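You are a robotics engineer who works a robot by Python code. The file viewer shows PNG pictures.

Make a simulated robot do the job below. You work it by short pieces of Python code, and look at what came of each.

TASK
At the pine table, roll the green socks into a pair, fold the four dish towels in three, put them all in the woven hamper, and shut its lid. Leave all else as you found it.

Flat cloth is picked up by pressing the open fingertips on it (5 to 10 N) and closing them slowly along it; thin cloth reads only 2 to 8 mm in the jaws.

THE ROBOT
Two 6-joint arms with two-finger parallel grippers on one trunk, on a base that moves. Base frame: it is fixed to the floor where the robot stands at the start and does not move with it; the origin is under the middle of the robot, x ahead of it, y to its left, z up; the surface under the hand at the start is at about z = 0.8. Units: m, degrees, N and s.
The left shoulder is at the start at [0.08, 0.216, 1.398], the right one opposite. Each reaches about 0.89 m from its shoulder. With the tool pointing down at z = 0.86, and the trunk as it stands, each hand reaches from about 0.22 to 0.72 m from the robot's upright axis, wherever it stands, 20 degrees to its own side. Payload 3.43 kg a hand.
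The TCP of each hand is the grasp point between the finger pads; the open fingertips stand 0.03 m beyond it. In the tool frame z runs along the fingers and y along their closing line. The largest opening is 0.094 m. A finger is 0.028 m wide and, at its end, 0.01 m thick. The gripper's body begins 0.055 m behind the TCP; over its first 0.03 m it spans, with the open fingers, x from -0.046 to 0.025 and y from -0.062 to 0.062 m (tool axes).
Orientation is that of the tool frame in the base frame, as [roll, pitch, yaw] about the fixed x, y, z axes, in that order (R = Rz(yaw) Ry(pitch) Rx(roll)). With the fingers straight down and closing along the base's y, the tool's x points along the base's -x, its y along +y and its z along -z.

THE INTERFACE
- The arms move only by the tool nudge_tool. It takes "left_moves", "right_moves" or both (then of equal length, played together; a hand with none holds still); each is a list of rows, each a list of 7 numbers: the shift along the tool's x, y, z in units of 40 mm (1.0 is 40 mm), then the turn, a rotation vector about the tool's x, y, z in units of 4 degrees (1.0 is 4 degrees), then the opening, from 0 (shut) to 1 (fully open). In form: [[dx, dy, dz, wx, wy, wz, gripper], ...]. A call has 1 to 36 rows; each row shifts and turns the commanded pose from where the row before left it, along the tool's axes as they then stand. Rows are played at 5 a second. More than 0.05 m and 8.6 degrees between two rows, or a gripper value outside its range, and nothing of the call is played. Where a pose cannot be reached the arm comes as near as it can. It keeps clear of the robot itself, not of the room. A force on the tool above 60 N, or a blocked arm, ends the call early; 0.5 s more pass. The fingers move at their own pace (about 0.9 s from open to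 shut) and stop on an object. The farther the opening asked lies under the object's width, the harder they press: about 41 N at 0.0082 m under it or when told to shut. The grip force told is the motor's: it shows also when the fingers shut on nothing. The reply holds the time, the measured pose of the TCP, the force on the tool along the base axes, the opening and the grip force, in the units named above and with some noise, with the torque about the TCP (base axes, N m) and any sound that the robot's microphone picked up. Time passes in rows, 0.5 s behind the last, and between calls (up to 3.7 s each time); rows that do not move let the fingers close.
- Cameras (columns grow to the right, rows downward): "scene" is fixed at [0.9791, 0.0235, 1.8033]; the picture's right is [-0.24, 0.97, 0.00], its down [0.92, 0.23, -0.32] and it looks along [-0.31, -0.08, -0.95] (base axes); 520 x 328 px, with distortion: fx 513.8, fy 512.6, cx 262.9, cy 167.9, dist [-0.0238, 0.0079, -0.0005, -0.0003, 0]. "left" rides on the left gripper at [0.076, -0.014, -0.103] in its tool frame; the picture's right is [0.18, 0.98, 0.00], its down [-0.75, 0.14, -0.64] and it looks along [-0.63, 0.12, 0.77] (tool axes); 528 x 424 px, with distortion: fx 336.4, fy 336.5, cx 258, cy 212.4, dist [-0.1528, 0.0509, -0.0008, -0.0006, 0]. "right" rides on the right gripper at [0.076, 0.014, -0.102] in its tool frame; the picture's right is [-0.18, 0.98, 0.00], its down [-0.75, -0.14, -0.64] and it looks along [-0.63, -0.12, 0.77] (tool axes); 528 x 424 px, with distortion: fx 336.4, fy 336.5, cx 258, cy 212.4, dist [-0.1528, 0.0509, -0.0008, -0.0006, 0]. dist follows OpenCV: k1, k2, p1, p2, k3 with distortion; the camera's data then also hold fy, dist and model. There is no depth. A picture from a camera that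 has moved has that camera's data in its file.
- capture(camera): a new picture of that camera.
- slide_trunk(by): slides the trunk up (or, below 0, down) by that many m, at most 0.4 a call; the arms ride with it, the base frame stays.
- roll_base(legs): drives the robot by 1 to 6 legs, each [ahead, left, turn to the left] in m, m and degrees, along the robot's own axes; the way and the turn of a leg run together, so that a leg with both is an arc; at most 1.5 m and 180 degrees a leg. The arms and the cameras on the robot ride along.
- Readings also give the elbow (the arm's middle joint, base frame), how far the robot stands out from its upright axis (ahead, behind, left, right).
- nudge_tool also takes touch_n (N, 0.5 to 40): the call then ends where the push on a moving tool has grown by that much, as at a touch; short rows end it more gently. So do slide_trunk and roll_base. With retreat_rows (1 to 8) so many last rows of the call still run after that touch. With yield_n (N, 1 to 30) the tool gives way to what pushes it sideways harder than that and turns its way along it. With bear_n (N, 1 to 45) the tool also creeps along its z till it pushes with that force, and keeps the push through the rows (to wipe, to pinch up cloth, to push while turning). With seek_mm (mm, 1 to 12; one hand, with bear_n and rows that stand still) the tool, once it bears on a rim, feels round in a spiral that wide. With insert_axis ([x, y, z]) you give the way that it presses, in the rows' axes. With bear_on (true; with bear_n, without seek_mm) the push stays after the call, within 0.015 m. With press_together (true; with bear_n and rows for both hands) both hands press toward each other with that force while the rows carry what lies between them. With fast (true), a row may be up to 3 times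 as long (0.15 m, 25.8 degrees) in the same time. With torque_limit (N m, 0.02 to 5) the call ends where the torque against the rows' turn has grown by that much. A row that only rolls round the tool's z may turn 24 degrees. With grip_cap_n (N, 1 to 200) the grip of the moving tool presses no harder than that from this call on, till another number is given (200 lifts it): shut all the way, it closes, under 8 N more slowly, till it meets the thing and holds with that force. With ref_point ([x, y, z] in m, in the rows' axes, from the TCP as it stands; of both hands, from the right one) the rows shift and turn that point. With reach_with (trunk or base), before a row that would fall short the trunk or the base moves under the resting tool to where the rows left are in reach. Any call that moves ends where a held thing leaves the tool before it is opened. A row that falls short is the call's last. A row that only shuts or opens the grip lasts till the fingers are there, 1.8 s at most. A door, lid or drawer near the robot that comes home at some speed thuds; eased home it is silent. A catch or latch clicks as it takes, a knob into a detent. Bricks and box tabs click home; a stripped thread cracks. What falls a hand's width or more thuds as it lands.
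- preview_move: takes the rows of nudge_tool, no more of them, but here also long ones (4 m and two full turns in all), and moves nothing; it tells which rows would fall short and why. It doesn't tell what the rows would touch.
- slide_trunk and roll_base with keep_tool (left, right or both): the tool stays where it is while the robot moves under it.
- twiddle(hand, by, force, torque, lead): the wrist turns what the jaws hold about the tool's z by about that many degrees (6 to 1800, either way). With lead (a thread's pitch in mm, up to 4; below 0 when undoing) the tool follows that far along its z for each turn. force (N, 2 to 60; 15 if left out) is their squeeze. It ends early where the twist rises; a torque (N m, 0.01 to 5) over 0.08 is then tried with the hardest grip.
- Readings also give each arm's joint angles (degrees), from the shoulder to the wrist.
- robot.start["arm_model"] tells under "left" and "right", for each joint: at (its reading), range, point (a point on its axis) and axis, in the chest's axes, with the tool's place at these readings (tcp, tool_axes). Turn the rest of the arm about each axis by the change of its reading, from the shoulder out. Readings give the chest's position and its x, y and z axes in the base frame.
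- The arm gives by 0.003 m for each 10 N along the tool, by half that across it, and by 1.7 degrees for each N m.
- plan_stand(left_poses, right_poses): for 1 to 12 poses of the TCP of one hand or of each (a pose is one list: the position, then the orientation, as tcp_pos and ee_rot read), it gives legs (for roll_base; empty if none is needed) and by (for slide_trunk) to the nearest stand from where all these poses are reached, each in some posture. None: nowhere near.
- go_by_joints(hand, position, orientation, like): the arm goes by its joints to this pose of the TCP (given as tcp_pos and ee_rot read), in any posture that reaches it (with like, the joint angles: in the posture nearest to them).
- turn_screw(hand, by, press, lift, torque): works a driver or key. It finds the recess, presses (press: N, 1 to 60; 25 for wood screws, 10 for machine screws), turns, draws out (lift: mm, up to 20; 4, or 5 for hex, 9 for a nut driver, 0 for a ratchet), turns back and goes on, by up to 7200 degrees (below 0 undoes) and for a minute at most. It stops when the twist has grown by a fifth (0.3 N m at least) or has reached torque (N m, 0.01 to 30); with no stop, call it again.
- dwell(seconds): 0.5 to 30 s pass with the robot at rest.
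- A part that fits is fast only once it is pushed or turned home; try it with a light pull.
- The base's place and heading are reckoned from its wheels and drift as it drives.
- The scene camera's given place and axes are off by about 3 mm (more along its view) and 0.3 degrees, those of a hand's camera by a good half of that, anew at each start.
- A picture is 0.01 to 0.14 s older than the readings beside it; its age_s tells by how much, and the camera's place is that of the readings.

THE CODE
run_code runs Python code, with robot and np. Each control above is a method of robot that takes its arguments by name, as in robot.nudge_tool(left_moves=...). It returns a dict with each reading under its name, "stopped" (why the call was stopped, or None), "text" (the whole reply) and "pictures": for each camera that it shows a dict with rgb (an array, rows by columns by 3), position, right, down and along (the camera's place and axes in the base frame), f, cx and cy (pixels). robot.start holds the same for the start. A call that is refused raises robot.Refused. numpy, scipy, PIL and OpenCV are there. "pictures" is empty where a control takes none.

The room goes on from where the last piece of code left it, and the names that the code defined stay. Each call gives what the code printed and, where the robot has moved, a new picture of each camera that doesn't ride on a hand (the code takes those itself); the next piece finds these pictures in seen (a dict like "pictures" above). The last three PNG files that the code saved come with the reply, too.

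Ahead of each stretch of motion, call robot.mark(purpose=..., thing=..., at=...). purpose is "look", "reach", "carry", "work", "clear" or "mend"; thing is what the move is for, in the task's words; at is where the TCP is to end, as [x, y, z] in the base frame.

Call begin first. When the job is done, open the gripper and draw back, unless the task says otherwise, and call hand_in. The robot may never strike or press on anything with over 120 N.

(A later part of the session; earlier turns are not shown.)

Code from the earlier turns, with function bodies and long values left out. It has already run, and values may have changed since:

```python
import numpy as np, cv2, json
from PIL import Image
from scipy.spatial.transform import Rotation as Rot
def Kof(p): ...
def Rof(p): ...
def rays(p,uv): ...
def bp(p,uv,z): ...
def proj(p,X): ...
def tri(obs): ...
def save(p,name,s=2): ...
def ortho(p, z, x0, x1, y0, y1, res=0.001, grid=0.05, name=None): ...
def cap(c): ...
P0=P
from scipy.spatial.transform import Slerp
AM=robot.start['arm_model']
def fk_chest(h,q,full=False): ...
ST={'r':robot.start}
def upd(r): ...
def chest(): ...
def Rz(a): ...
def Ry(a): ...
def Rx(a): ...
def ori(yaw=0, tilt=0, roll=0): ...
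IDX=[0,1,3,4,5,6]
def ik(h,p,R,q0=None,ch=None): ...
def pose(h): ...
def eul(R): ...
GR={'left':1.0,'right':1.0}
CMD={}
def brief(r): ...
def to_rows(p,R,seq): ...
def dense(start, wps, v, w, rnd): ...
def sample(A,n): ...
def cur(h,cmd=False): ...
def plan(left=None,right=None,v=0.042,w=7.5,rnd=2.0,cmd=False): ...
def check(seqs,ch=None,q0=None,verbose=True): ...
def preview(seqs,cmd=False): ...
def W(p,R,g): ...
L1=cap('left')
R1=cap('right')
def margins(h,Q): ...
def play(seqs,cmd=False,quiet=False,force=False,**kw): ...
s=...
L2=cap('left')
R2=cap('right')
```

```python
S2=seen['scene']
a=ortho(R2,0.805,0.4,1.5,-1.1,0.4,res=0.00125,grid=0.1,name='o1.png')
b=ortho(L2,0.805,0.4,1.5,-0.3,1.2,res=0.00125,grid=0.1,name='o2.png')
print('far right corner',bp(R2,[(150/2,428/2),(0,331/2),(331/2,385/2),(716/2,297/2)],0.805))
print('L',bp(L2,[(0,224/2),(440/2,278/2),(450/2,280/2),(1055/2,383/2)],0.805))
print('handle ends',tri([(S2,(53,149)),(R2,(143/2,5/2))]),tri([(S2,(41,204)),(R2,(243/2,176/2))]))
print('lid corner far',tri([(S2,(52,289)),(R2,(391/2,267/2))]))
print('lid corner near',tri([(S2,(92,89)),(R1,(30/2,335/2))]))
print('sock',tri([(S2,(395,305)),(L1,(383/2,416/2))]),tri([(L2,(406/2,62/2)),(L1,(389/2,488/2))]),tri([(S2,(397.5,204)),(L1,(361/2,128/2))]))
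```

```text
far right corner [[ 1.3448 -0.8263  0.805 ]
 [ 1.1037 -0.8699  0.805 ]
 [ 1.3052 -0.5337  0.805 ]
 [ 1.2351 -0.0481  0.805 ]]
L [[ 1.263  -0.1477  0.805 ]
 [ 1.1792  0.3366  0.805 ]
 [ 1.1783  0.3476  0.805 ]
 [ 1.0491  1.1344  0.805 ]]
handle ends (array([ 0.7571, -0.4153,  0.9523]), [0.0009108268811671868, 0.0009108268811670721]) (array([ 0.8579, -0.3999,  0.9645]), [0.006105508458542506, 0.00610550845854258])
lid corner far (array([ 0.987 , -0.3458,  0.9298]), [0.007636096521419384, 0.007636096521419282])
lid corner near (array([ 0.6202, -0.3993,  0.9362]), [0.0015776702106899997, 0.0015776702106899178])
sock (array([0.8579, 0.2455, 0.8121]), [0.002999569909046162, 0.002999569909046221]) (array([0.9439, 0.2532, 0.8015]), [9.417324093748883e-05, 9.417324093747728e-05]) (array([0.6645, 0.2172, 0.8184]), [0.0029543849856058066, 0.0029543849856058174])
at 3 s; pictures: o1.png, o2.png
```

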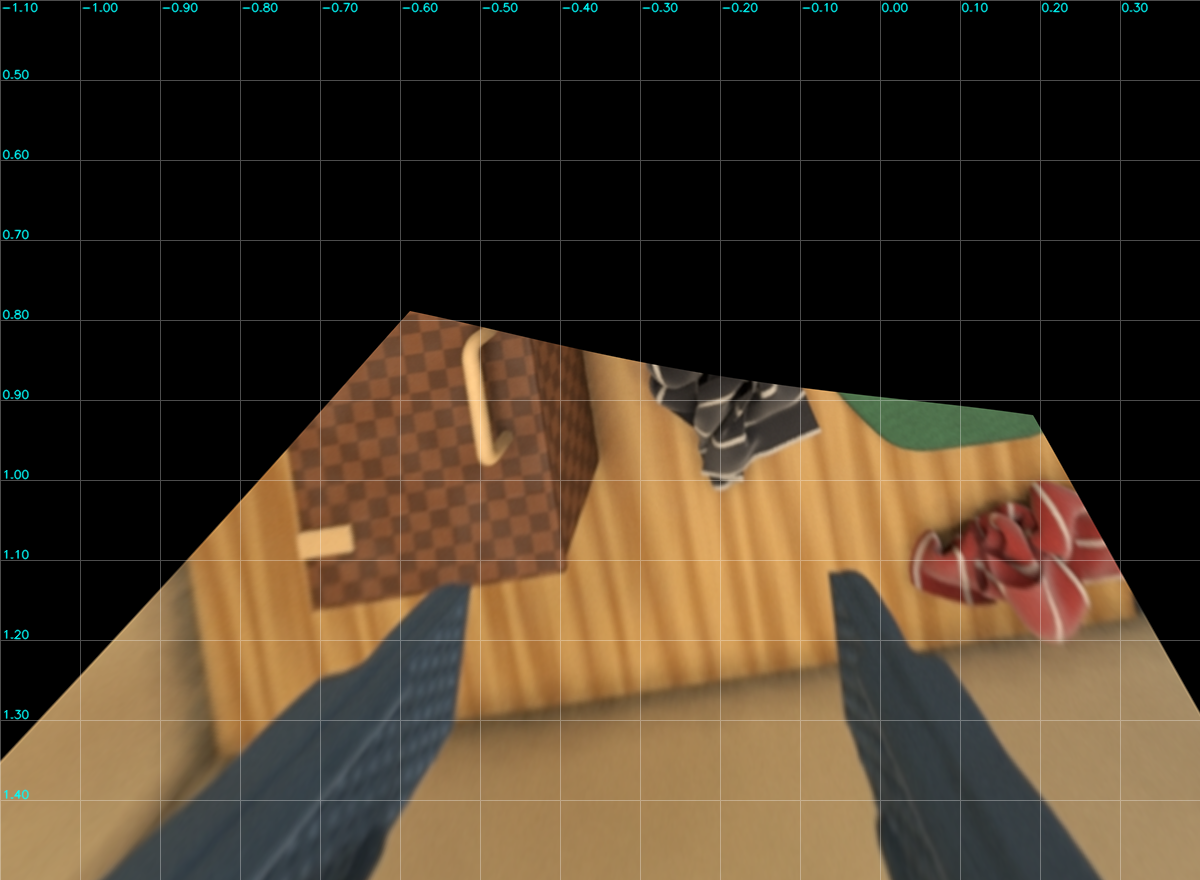

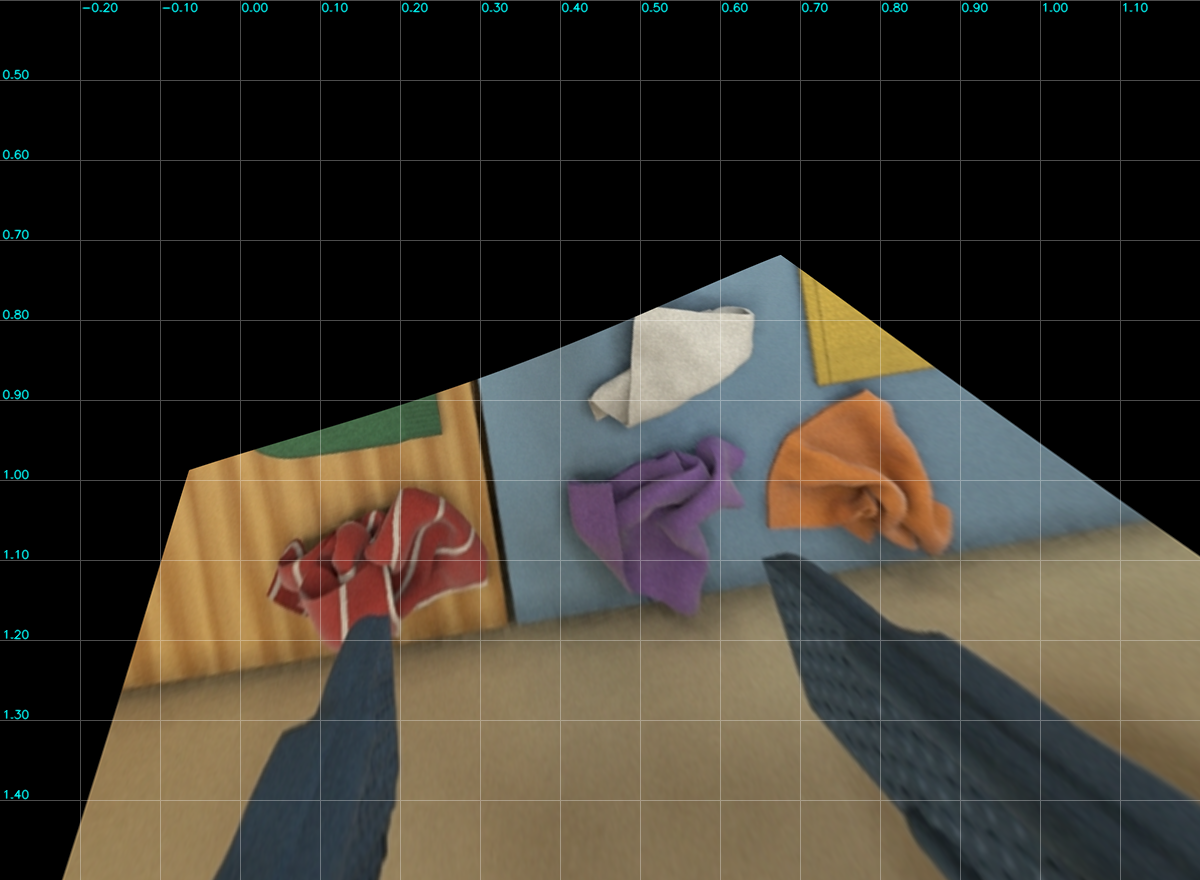

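```python
TH=9.0
O=np.array([0.503,0.238,0.0]); RT=Rz(TH)
def T2B(u,v=None,z=None):
    a=np.array(u if v is None else [u,v,z],float); return a@RT.T+O
def B2T(p): return (np.array(p,float)-O)@RT
POLY={'right':[(0,735),(35,690),(60,590),(100,540),(190,380),(265,297),(295,297),(332,385),(295,540),(762,478),(715,320),(715,222),(755,220),(830,280),(930,428),(985,480),(1020,575),(980,660),(1056,770),(1056,848),(0,848)],
'left':[(0,720),(25,690),(0,650),(8,520),(50,460),(70,455),(185,295),(220,290),(260,232),(303,235),(303,350),(245,515),(745,575),(695,400),(735,308),(770,315),(835,392),(925,560),(975,610),(1003,735),(985,760),(1040,848),(0,848)]}
MASK={}
for h in POLY:
    m=np.ones((424,528),np.uint8); cv2.fillPoly(m,[(np.array(POLY[h])/2).astype(np.int32)],0); MASK[h]=m
CAMT={}
for h,pic in (('left',L2),('right',R2)):
    p,R=pose(h); CAMT[h]=(R.T@(pic['position']-p),Rof(pic)@R)
def vcam(h,p,R):
    t,M=CAMT[h]; A=M@R.T
    return dict(position=np.array(p)+R@t,right=A[0],down=A[1],along=A[2],f=336.4,fy=336.5,cx=258,cy=212.4,dist=L2['dist'])
def vis(h,p,R,X):
    uv=proj(vcam(h,p,R),X); ok=(uv[:,0]>=0)&(uv[:,0]<527)&(uv[:,1]>=0)&(uv[:,1]<423)
    o=np.zeros(len(X),bool); o[ok]=MASK[h][uv[ok,1].astype(int),uv[ok,0].astype(int)]>0
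    return o
print(B2T([0,0,0]),B2T([1.345,-0.826,0]),B2T([0.572,-0.347,0]),B2T([1.179,0.337,0]))
def search(h,X,lim,N=30000,seed=0):
    rs=np.random.RandomState(seed); c,C=chest(); rg=np.array(AM[h]['range']); q0=np.array(ST['r'][h+'_joint angles'])
    def score(q):
        p,R=fk_chest(h,q); p=C@p+c; R=C@R; t=B2T(p)
        if not lim(t): return -9,p,R
        return vis(h,p,R,X).mean()-0.0007*np.abs(q-q0).sum(),p,R
    best=[]
    for i in range(N//5):
        q=np.array([rs.uniform(10,100),rs.uniform(30,85),0,rs.uniform(40,110),rs.uniform(-50,50),rs.uniform(-112,-70),rs.uniform(-150,150)])
        best.append((score(q)[0],q))
    best.sort(key=lambda a:-a[0]); out=[]
    for s,q in best[:4]:
        for i in range(500):
            q2=np.clip(q+rs.randn(7)*4,rg[:,0]+3,rg[:,1]-3); q2[2]=0; s2=score(q2)[0]
            if s2>s: s,q=s2,q2
        _,p,R=score(q); out.append((s,q,p,R)); print(round(s,2),vis(h,p,R,X).mean().round(2),q.round(),p,R[:,2],B2T(p))
    return out
Xg=T2B(np.array([[u,v,0.805] for u in np.arange(-1.1,-0.02,0.05) for v in np.arange(-1.16,-0.58,0.05)]))
og=search('right',Xg,lambda t:t[1]>-1.0 and 1.1<t[2]<1.45)
Xb=T2B(np.array([[u,v,0.805] for u in np.arange(0,0.6,0.05) for v in np.arange(0.25,1.2,0.05)]))
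ob=search('left',Xb,lambda t:t[0]<0.4 and t[1]<0.5 and 1.1<t[2]<1.45)
```

```text
[-0.534  -0.1564  0.    ] [ 0.6652 -1.1826  0.    ] [-0.0234 -0.5886  0.    ] [ 0.6832 -0.008   0.    ]
0.8 0.99 [  -7.   68.    0.   21.  -35. -112.  153.] [ 0.6779 -0.2508  1.103 ] [-0.3143 -0.5728 -0.757 ] [ 0.0963 -0.5101  1.103 ]
0.78 0.96 [   6.   77.    0.   17.  -24. -112.  140.] [ 0.6884 -0.3526  1.1624] [-0.3389 -0.3434 -0.8759] [ 0.0907 -0.6124  1.1624]
0.73 0.88 [   3.   68.    0.   21.  -36. -112.  104.] [ 0.6584 -0.3626  1.1008] [-0.4239 -0.5226 -0.7397] [ 0.0595 -0.6175  1.1008]
0.63 0.77 [   4.   63.    0.   36.  -35. -112.  111.] [ 0.6798 -0.3733  1.1206] [-0.2832 -0.516  -0.8084] [ 0.079  -0.6314  1.1206]
0.89 1.0 [  -9.   57.    0.   57.  -43. -112.   75.] [0.7094 0.2448 1.1701] [ 0.035   0.6326 -0.7737] [ 0.2049 -0.0256  1.1701]
0.81 0.92 [  24.   75.    0.   75.  -15. -110.  115.] [0.6791 0.5316 1.442 ] [ 0.4592  0.4663 -0.7561] [0.2198 0.2624 1.442 ]
0.87 0.97 [  -6.   58.    0.   63.  -33. -112.   84.] [0.7213 0.2549 1.1936] [ 0.1294  0.5006 -0.856 ] [ 0.2183 -0.0175  1.1936]
0.87 0.95 [   4.   57.    0.   67.  -23. -112.   79.] [0.714  0.3378 1.1878] [ 0.1299  0.3793 -0.9161] [0.224  0.0655 1.1878]
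at 3 s; pictures: none, as the robot has not moved
```

```python
def fkb(h,q):
    c,C=chest(); p,R=fk_chest(h,q); return C@p+c,C@R
def jwps(h,q1,g=None,n=8,q0=None):
    if q0 is None: q0=ik(h,*pose(h))[0]
    g=GR[h] if g is None else g
    return [(*fkb(h,q0+(np.array(q1)-q0)*t),GR[h]+(g-GR[h])*t) for t in np.arange(1,n+1)/n]
qr=np.array([2,70,0,32,-31,-111,140.]); ql=np.array([4,57,0,66,-24,-111,79.])
print(fkb('right',qr)[0],vis('right',*fkb('right',qr),Xg).mean(),vis('left',*fkb('left',ql),Xb).mean())
s=plan(left=jwps('left',ql),right=jwps('right',qr))
check(s)
robot.mark(purpose='look',thing='the dish towels on the side tables',at=fkb('right',qr)[0].tolist())
r=play(s)
L3=cap('left');R3=cap('right'); save(L3,'l.png'); save(R3,'r.png')
```

```text
[ 0.7099 -0.3364  1.1631] 0.696969696969697 0.9429824561403509
left 23 rows; worst err 0.0000 at 1 qmin [   4.   57.    0.   66.  -24. -112.    1.] qmax [   7.   58.    0.   75.   -1. -111.   79.] end [   4.   57.    0.   66.  -24. -111.   79.]
right 23 rows; worst err 0.0000 at 22 qmin [   2.   57.    0.   32.  -31. -113.   -2.] qmax [   3.   70.    0.   76.    2. -111.  140.] end [   2.   70.    0.   32.  -31. -111.  140.]
t 8.5 stopped: None
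  left [0.7173, 0.3385, 1.1863] [-169.9, 22.1, -84.3] F [1.4, -2.8, 1.1] gap 0.094 gf 0.0 q [4.1, 56.9, 0.0, 66.2, -23.7, -111.1, 78.6]
  right [0.7093, -0.3366, 1.1634] [159.5, 24.0, 24.4] F [-1.4, -1.5, -0.4] gap 0.094 gf 0.1 q [2.0, 69.6, 0.0, 32.9, -31.3, -111.5, 139.8]
  base [0.0012, -0.002, -0.2] chest [0.0005, -0.0, 1.398]
  | left joints allow a turn about the tool's z of: [250.0, -90.0] | right joints allow a turn about the tool's z of: [30.0, -310.0]
at 8 s; pictures: scene, l.png, r.png
```

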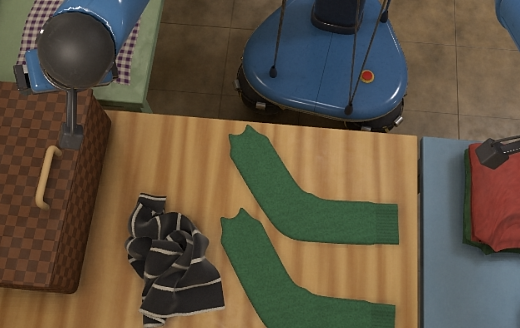

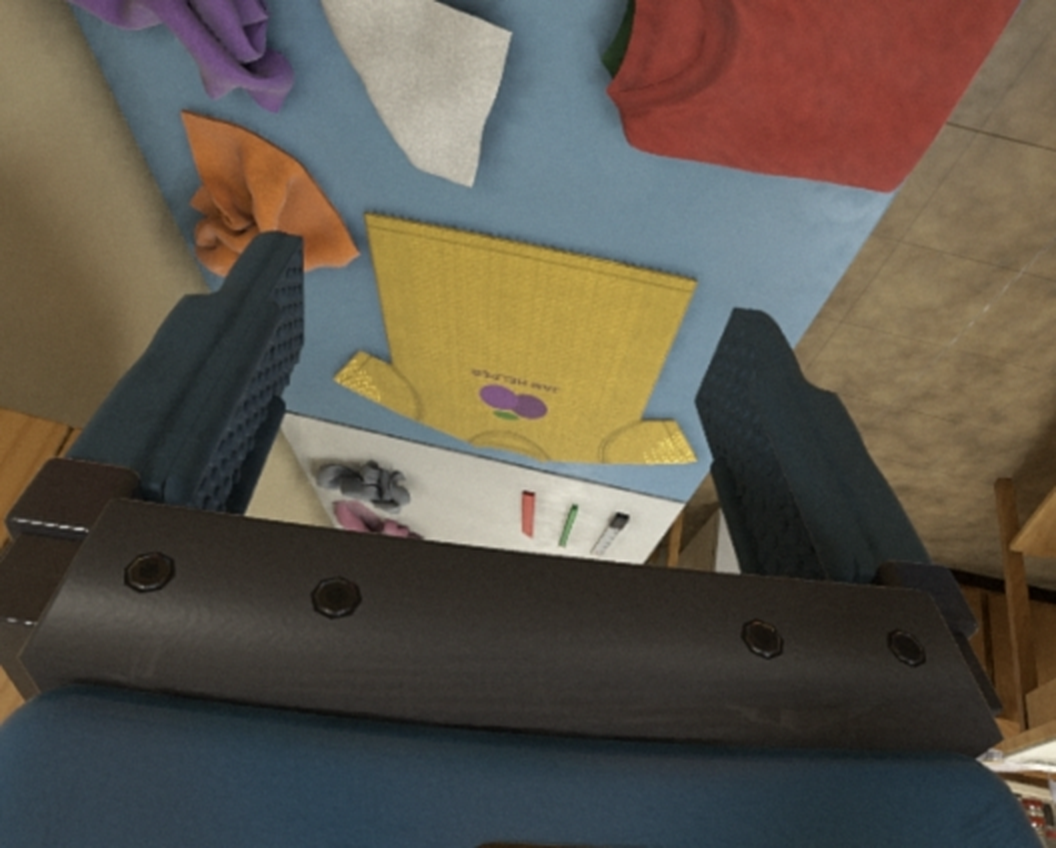

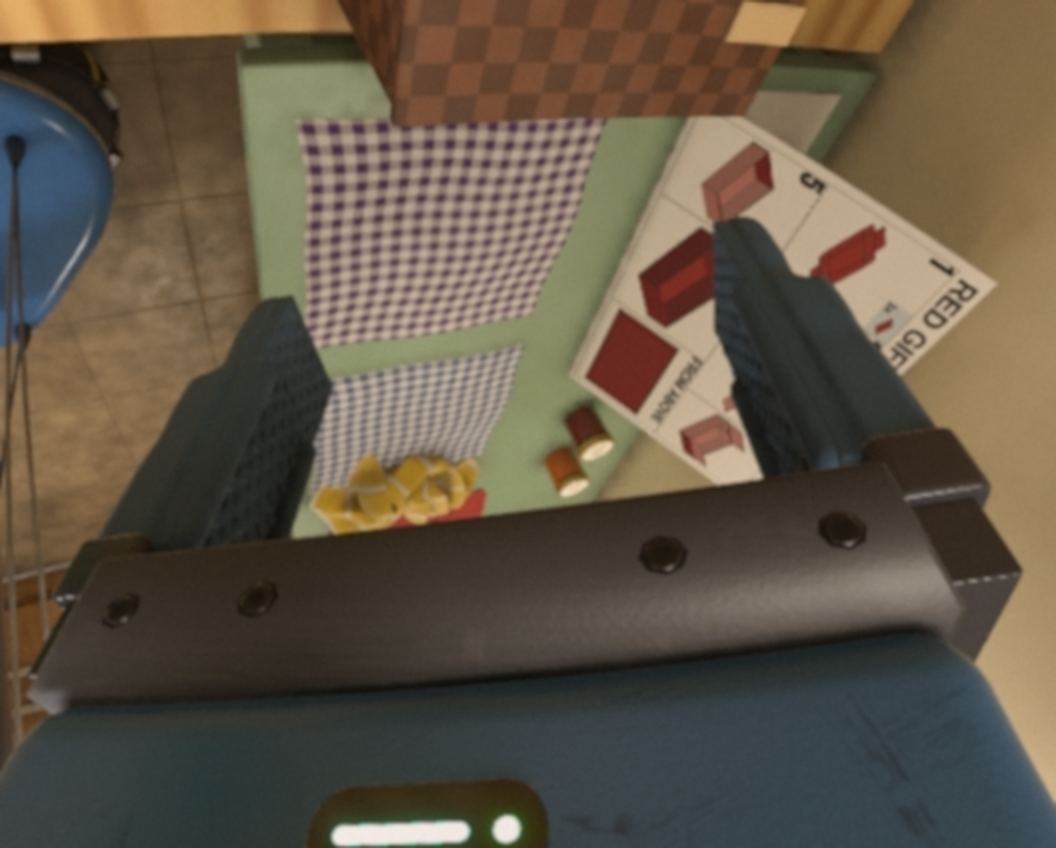

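```python
def crop(p,box,name,s=5,rot=0):
    im=Image.fromarray(p['rgb']).crop(box); im=im.resize((im.width*s,im.height*s),Image.BICUBIC)
    if rot: im=im.rotate(rot,expand=True)
    im.save(name)
crop(R3,(130,140,330,280),'c1.png',6,180)
crop(L3,(120,180,400,300),'c2.png',5,180)
ortho(R3,0.805,-0.9,0.7,-1.2,0.0,res=0.0016,grid=0.1,name='o1.png')
```

```text
at 8 s; pictures: c1.png, c2.png, o1.png
```

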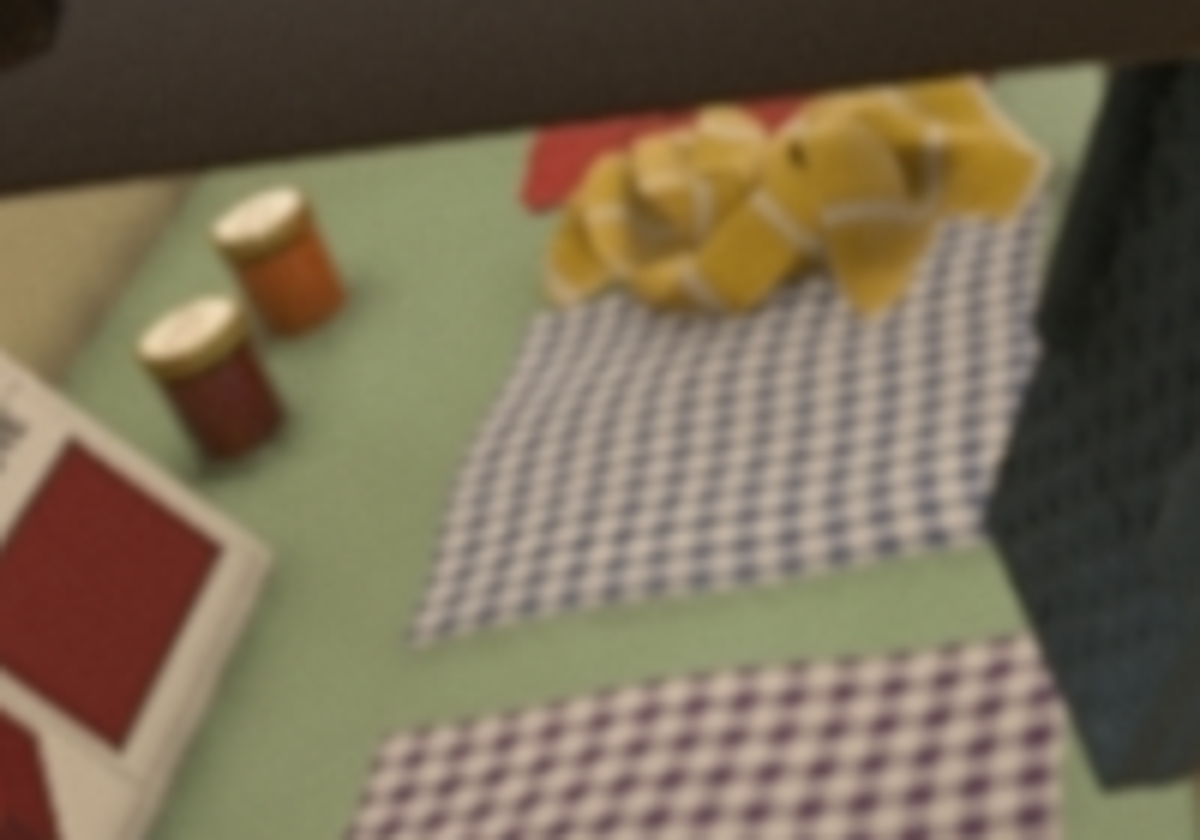

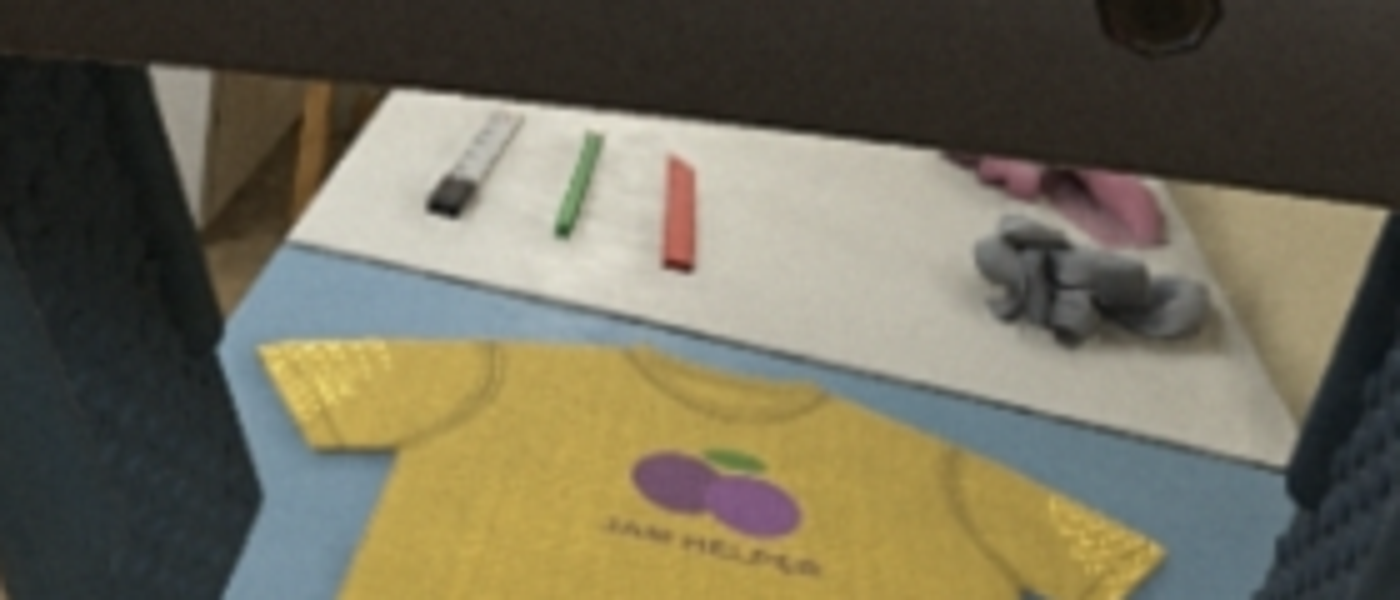

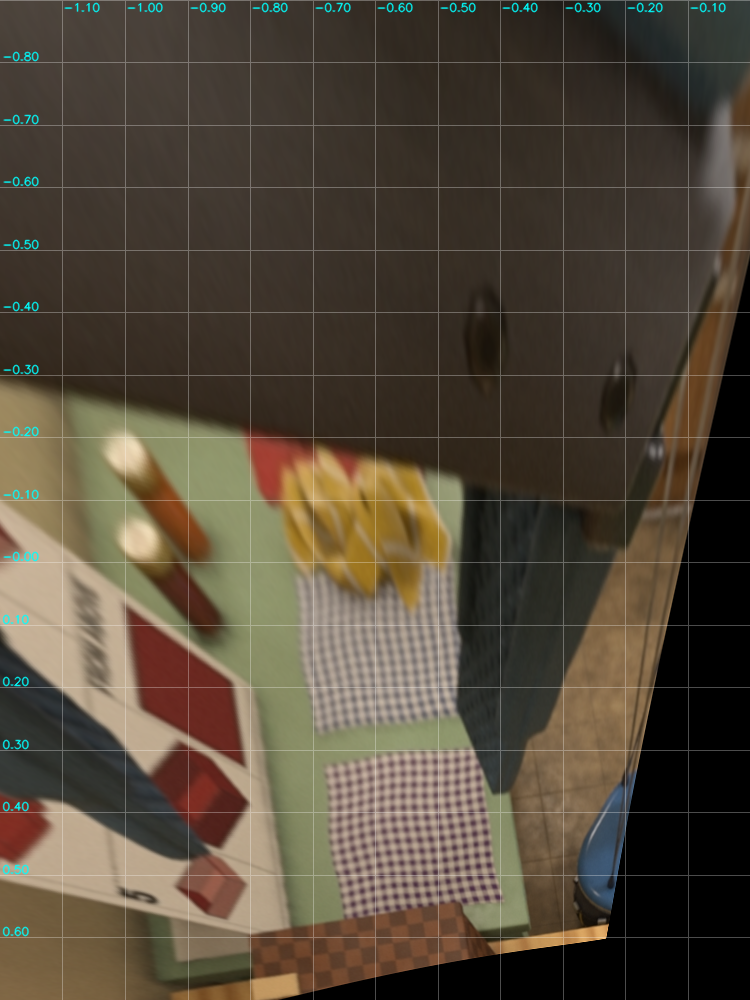

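```python
def search2(h,X,lim,N=5000,seed=0,wq=0.0007,zb=0.5):
    rs=np.random.RandomState(seed); c,C=chest(); rg=np.array(AM[h]['range']); q0=np.array(ST['r'][h+'_joint angles'])
    def score(q):
        p,R=fk_chest(h,q); p=C@p+c; R=C@R; t=B2T(p)
        if not lim(t): return -9,p,R
        return vis(h,p,R,X).mean()-wq*np.abs(q-q0).sum()+zb*(min(p[2],1.45)-1.2),p,R
    best=[]
    for i in range(N):
        q=np.array([rs.uniform(0,90),rs.uniform(40,100),0,rs.uniform(25,110),rs.uniform(-110,30),rs.uniform(-112,-50),rs.uniform(0,165)])
        best.append((score(q)[0],q))
    best.sort(key=lambda a:-a[0]); out=[]
    for s,q in best[:4]:
        for i in range(700):
            q2=np.clip(q+rs.randn(7)*3,rg[:,0]+4,rg[:,1]-4); q2[2]=0; s2=score(q2)[0]
            if s2>s: s,q=s2,q2
        _,p,R=score(q); out.append((s,q,p,R)); print(round(s,2),vis(h,p,R,X).mean().round(2),q.round(),p,R[:,2],B2T(p))
    return out
Xb=T2B(np.array([[u,v,0.805] for u in np.arange(-1.6,0.68,0.1) for v in np.arange(1.3,3.2,0.1)]))
ob=search2('left',Xb,lambda t:t[0]<0.4 and t[1]<0.5 and 1.1<t[2]<1.5)
Xg=T2B(np.array([[u,v,0.805] for u in np.arange(-2.8,-0.8,0.1) for v in np.arange(-1.15,0.2,0.1)]))
og=search2('right',Xg,lambda t:t[1]>-0.85 and 1.2<t[2]<1.5 and t[0]<0.3)
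```

```text
1.01 0.98 [  19.   87.    0.   40.  -57. -111.   59.] [0.6339 0.5806 1.4508] [-0.2459  0.7465 -0.6184] [0.1829 0.3179 1.4508]
1.02 0.98 [   7.   92.    0.   23.  -60. -111.   78.] [0.6947 0.4546 1.4346] [-0.2144  0.7873 -0.5781] [0.2233 0.1839 1.4346]
1.01 0.97 [   7.   85.    0.   39.  -61. -111.   69.] [0.6927 0.4635 1.4268] [-0.156   0.8049 -0.5725] [0.2227 0.193  1.4268]
0.99 0.95 [   9.   88.    0.   41.  -55. -111.  106.] [0.6936 0.471  1.4649] [-0.0575  0.7639 -0.6427] [0.2247 0.2003 1.4649]
0.85 0.87 [  46.   63.    0.   94. -106. -111.  126.] [ 0.2424 -0.6459  1.4955] [-0.9096 -0.3502 -0.2236] [-0.3957 -0.8322  1.4955]
0.89 0.91 [  34.   56.    0.   99. -124. -111.  148.] [ 0.2901 -0.5496  1.4749] [-0.954  -0.284  -0.0963] [-0.3335 -0.7446  1.4749]
0.75 0.74 [  28.   66.    0.   62. -107. -111.  105.] [ 0.4557 -0.6274  1.4498] [-0.8236 -0.5672 -0.0006] [-0.1821 -0.8474  1.4498]
0.89 0.92 [  33.   58.    0.   98. -131. -111.  153.] [ 0.288  -0.5227  1.4997] [-0.9749 -0.2038 -0.0893] [-0.3313 -0.7177  1.4997]
at 8 s; pictures: none, as the robot has not moved
```

```python
ql=np.array([8,84,0,40,-61,-111,70.])
s=plan(left=jwps('left',ql))
check(s)
robot.mark(purpose='look',thing='the fourth dish towel',at=fkb('left',ql)[0].tolist())
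r=play(s)
L4=cap('left'); Image.fromarray(L4['rgb']).rotate(180).resize((1320,1060),Image.BICUBIC).save('l.png')
```

```text
left 9 rows; worst err 0.0000 at 8 qmin [   4.   58.    0.   40.  -61. -111.   70.] qmax [   8.   84.    0.   65.  -25. -111.   78.] end [   8.   84.    0.   40.  -61. -111.   70.]
t 10.8 stopped: None
  left [0.6885, 0.4706, 1.4262] [-169.5, 53.9, -66.0] F [1.5, -1.7, 0.5] gap 0.094 gf 0.1 q [8.1, 83.7, 0.0, 41.1, -61.0, -111.4, 69.4]
  right [0.7096, -0.3367, 1.1631] [159.5, 24.0, 24.4] F [-1.0, -1.7, -0.6] gap 0.094 gf 0.1 q [2.0, 69.7, 0.0, 32.7, -31.2, -111.4, 139.9]
  base [0.0012, -0.002, -0.2] chest [0.0006, -0.0, 1.398]
  | left joints allow a turn about the tool's z of: [240.0, -100.0]
at 11 s; pictures: scene, l.png
```

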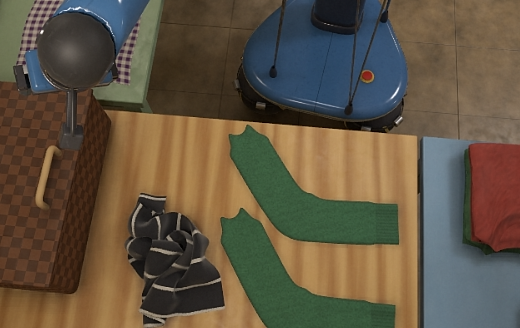

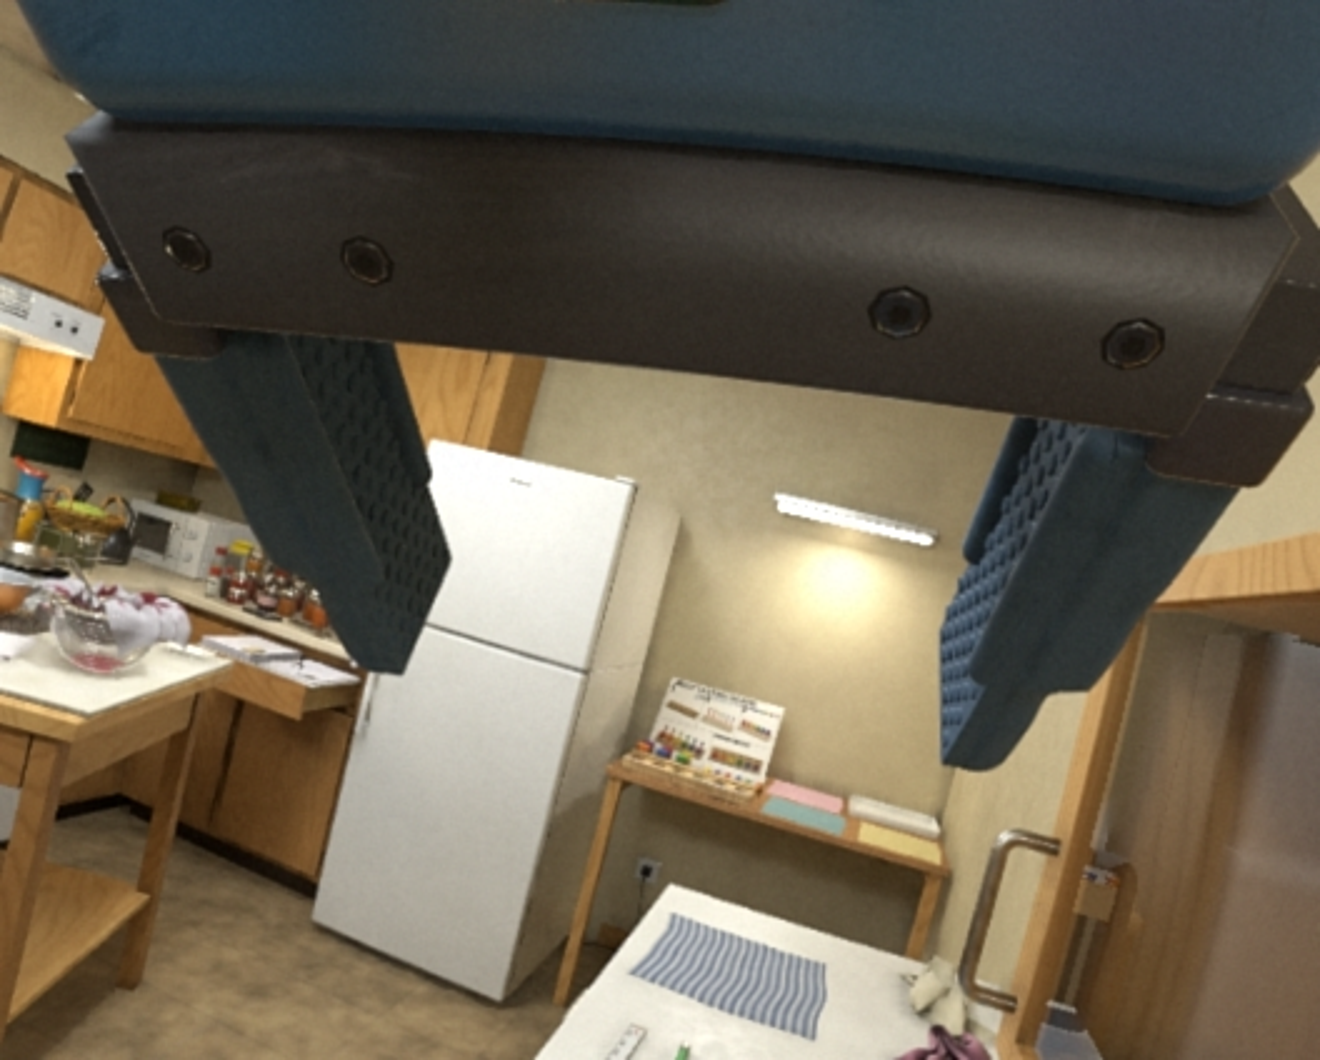

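```python
ortho(L4,0.805,0.0,1.2,1.2,2.6,res=0.0014,grid=0.1,name='o2.png')
qr=np.array([34,58,0,92,-112,-111,140.])
print(fkb('right',qr),vis('right',*fkb('right',qr),Xg).mean())
for qr in ([34,58,0,92,-112,-111,140.],[40,60,0,85,-95,-111,125.],[45,62,0,85,-90,-111,120.],[45,60,0,90,-95,-111,125.],[50,60,0,88,-85,-111,115.]):
    p,R=fkb('right',np.array(qr)); c=vcam('right',p,R)
    print(qr,p,B2T(p),vis('right',p,R,Xg).mean().round(2),c['along'],c['right'])
```

```text
(array([ 0.3283, -0.597 ,  1.4662]), array([[ 0.3736, -0.282 , -0.8837],
       [-0.8494,  0.2788, -0.4481],
       [ 0.3728,  0.918 , -0.1354]])) 0.8214285714285714
[34, 58, 0, 92, -112, -111, 140.0] [ 0.3283 -0.597   1.4662] [-0.3032 -0.7974  1.4662] 0.82 [-0.8801  0.1601 -0.447 ] [-0.3454  0.43    0.8341]
[40, 60, 0, 85, -95, -111, 125.0] [ 0.3322 -0.676   1.4373] [-0.3117 -0.876   1.4373] 0.73 [-0.9479  0.1296 -0.2909] [-0.2932  0.0015  0.9561]
[45, 62, 0, 85, -90, -111, 120.0] [ 0.2993 -0.7054  1.4452] [-0.3488 -0.8999  1.4452] 0.73 [-0.9456  0.1451 -0.2913] [-0.3046 -0.0798  0.9491]
[45, 60, 0, 90, -95, -111, 125.0] [ 0.2791 -0.6842  1.4502] [-0.3654 -0.8758  1.4502] 0.78 [-0.9129  0.1916 -0.3603] [-0.3502  0.0853  0.9328]
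[50, 60, 0, 88, -85, -111, 115.0] [ 0.2601 -0.7267  1.4275] [-0.3908 -0.9148  1.4275] 0.74 [-0.9474  0.1564 -0.2794] [-0.3042 -0.1675  0.9378]
at 11 s; pictures: o2.png
```

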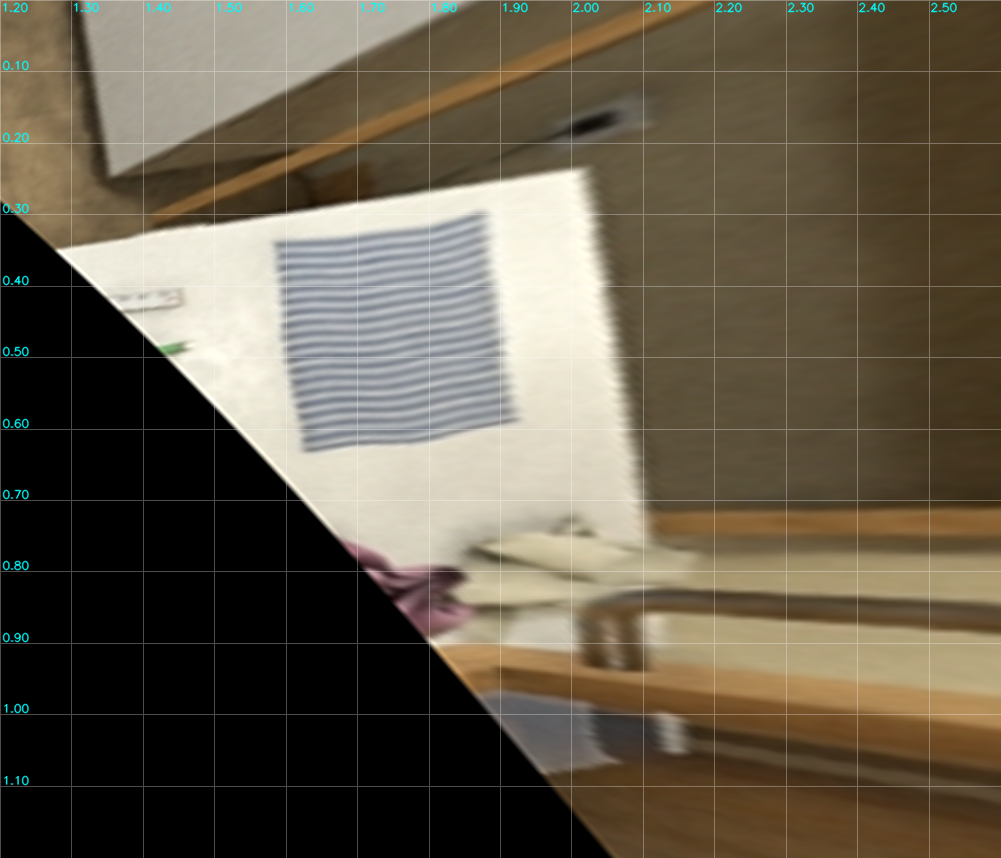

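```python
best=None
for q1 in (20,25,30):
  for q2 in (50,55,60):
    for q4 in (80,90,100):
      for q5 in (-100,-110,-120,-130):
        for q7 in (135,145,155,165):
            q=np.array([q1,q2,0,q4,q5,-110.5,q7]); p,R=fkb('right',q)
            if B2T(p)[1]<-0.72: continue
            sc=vis('right',p,R,Xg).mean()-0.0005*np.abs(q-np.array(ST['r']['right_joint angles'])).sum()
            if best is None or sc>best[0]: best=(sc,q,p,vis('right',p,R,Xg).mean())
print(best,B2T(best[2]))
qr=best[1]
s=plan(right=jwps('right',qr))
check(s)
print(np.array([B2T(a[0]) for a in s['right']]))
robot.mark(purpose='look',thing='the fourth dish towel',at=best[2].tolist())
r=play(s)
R4=cap('right'); Image.fromarray(R4['rgb']).rotate(90,expand=True).resize((1060,1320),Image.BICUBIC).save('r.png')
```

```text
(np.float64(0.8129571428571428), array([  30. ,   60. ,    0. ,  100. , -130. , -110.5,  145. ]), array([ 0.2969, -0.5106,  1.5094]), np.float64(0.9178571428571428)) [-0.3206 -0.7071  1.5094]
right 21 rows; worst err 0.0000 at 1 qmin [   2.   60.    0.   34. -130. -112.  140.] qmax [  30.   69.    0.  100.  -33. -111.  145.] end [  30.   60.    0.  100. -130. -111.  145.]
[[ 0.1123 -0.6076  1.1688]
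 [ 0.107  -0.6297  1.1855]
 [ 0.0985 -0.6598  1.209 ]
 [ 0.0867 -0.6874  1.2334]
 [ 0.0717 -0.7126  1.2584]
 [ 0.0538 -0.7349  1.2837]
 [ 0.0327 -0.7542  1.3092]
 [ 0.0095 -0.7703  1.3341]
 [-0.0159 -0.7826  1.3581]
 [-0.0428 -0.7917  1.3811]
 [-0.071  -0.797   1.4025]
 [-0.1002 -0.7988  1.4225]
 [-0.1298 -0.7974  1.4407]
 [-0.1598 -0.7922  1.4569]
 [-0.1895 -0.7844  1.4713]
 [-0.2182 -0.7732  1.483 ]
 [-0.246  -0.7597  1.4928]
 [-0.2724 -0.7436  1.5001]
 [-0.2971 -0.7252  1.5051]
 [-0.3146 -0.7118  1.5083]
 [-0.3206 -0.7071  1.5094]]
t 15.4 stopped: None
  left [0.6887, 0.4706, 1.4261] [-169.5, 53.9, -66.0] F [1.5, -1.5, 0.7] gap 0.094 gf 0.0 q [8.1, 83.7, 0.0, 40.9, -60.9, -111.3, 69.5]
  right [0.2955, -0.512, 1.5077] [99.6, -39.4, -79.6] F [-0.5, -4.7, -0.4] gap 0.094 gf 0.2 q [30.2, 59.8, 0.0, 100.4, -129.6, -110.5, 145.0]
  base [0.0012, -0.002, -0.2] chest [0.0004, -0.0001, 1.398]
  | right joints allow a turn about the tool's z of: [20.0, -310.0]
at 15 s; pictures: scene, r.png
```

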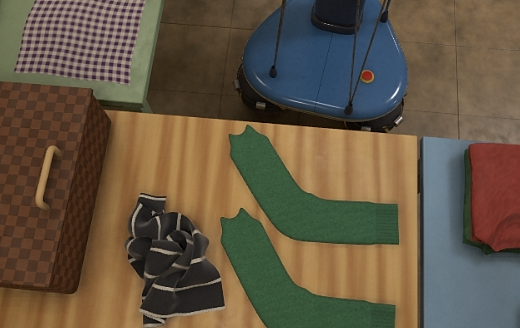

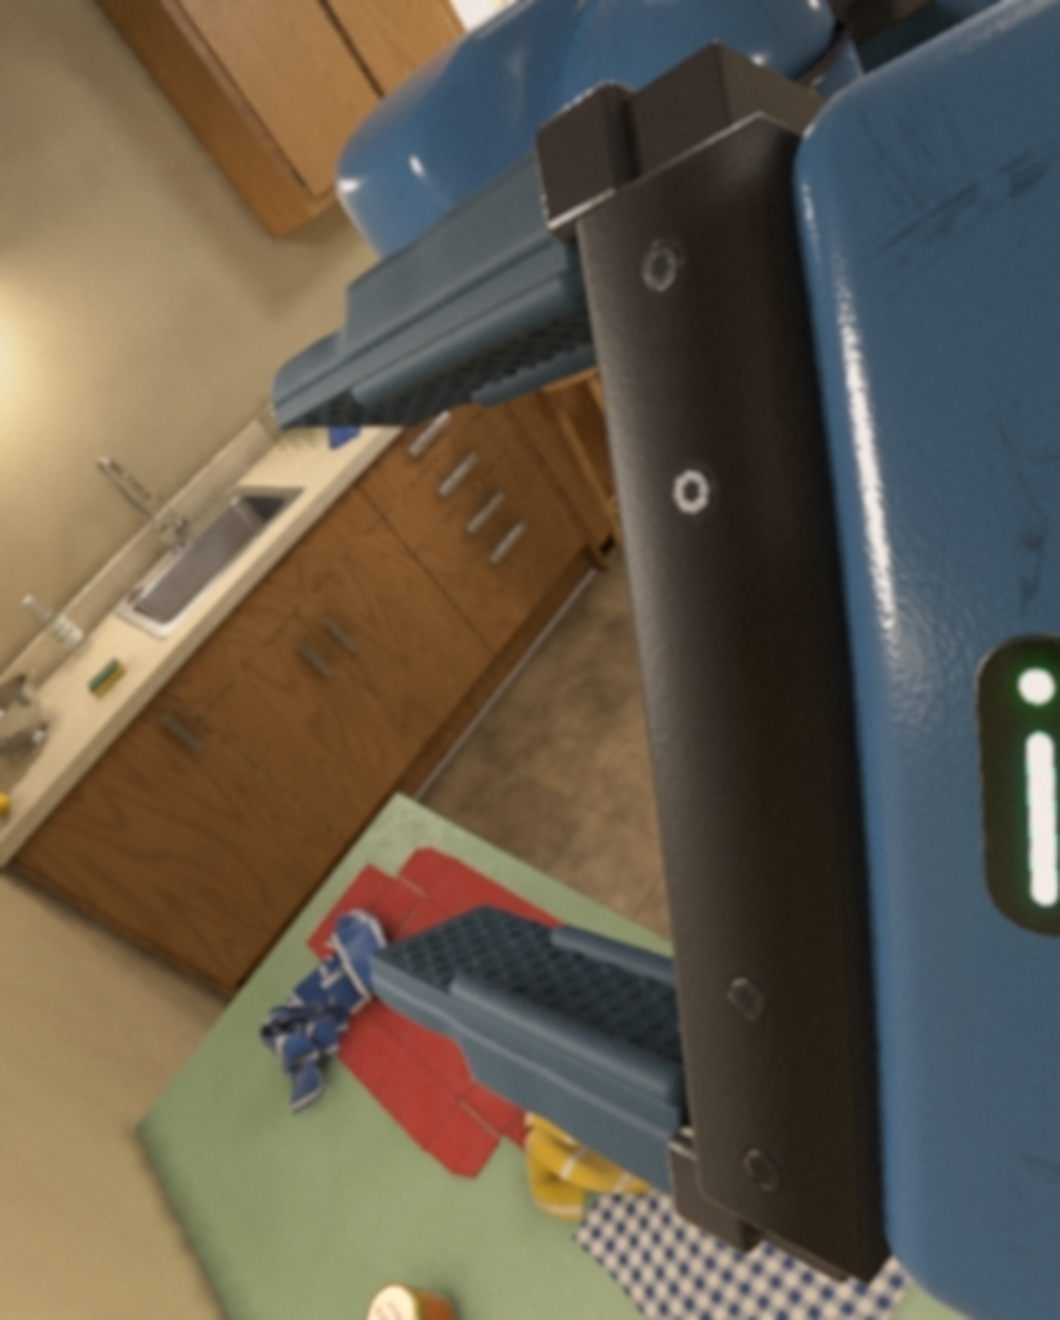

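```python
# everything from here on in the table frame (u away from the robot, v to the left)
FR={'O':O.copy(),'TH':TH}      # robot-reckoned base frame -> table frame (corrected after drives)
def r2t(p): return (np.array(p,float)-FR['O'])@Rz(FR['TH'])
def t2r(p): return np.array(p,float)@Rz(FR['TH']).T+FR['O']
def tcam(p,scene=False):
    Rm,Oo=(RT,O) if scene else (Rz(FR['TH']),FR['O'])
    q=dict(p); q['position']=(np.array(p['position'])-Oo)@Rm
    for k in ('right','down','along'): q[k]=np.array(p[k])@Rm
    return q
def pose(h):
    r=ST['r']; return r2t(r[h+'_tcp_pos']),Rz(-FR['TH'])@Rot.from_euler('xyz',r[h+'_ee_rot'],degrees=True).as_matrix()
def chest():
    r=ST['r']; return r2t(r['chest position']),Rz(-FR['TH'])@np.array(r['chest axes']).T
def cap(c): return tcam(robot.capture(camera=c)['pictures'][c],c=='scene')
def mark(purpose,thing,at): robot.mark(purpose=purpose,thing=thing,at=[round(float(x),3) for x in t2r(at)])
def basepose():
    x,y,a=ST['r']['robot x, y, heading']; t=r2t([x,y,0]); return t[0],t[1],a-FR['TH']
def brief(r):
    print('t',r.get('time_s'),'stopped:',r.get('stopped'))
    for h in ['left','right']:
        p,R=pose(h)
        print(' ',h,p,'z',R[:,2].round(2),'y',R[:,1].round(2),'F',(np.array(r[h+'_contact_force'])@Rz(FR['TH'])).round(1),'gap',r[h+'_finger_gap'],'gf',r[h+'_finger_force'],'q',np.round(r[h+'_joint angles']).astype(int).tolist())
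    print('  base',np.round(basepose(),3),'chest z',r['chest position'][2])
    known=('time_s','left_','right_','trunk travel','robot x','stands out','chest ','left joints allow','right joints allow')
    ex=[l for l in r['text'].split('\n') if l.strip() and not l.startswith(known)]
    if ex: print('  |',' | '.join(ex))
CMD.clear()
for n in ['L1','L2','L3','L4','R1','R2','R3','R4']: globals()[n+'t']=tcam(globals()[n])
S0=cap('scene'); L0t=tcam(P0['left']); R0t=tcam(P0['right'])
ortho(S0,0.805,-0.1,0.5,-1.0,0.1,res=0.0009,name='o1.png')
ortho(R4t,0.81,-1.4,-0.4,-1.25,-0.5,res=0.0012,grid=0.1,name='o2.png')
ortho(R2t,0.935,0.1,0.6,-1.1,-0.5,res=0.0008,name='o3.png')
print(ST['r']['stands out'],basepose())
```

```text
[0.78, 0.33, 0.52, 0.56] (np.float64(-0.5331662809202956), np.float64(-0.1585463871856452), -9.2)
at 15 s; pictures: o1.png, o2.png, o3.png
```

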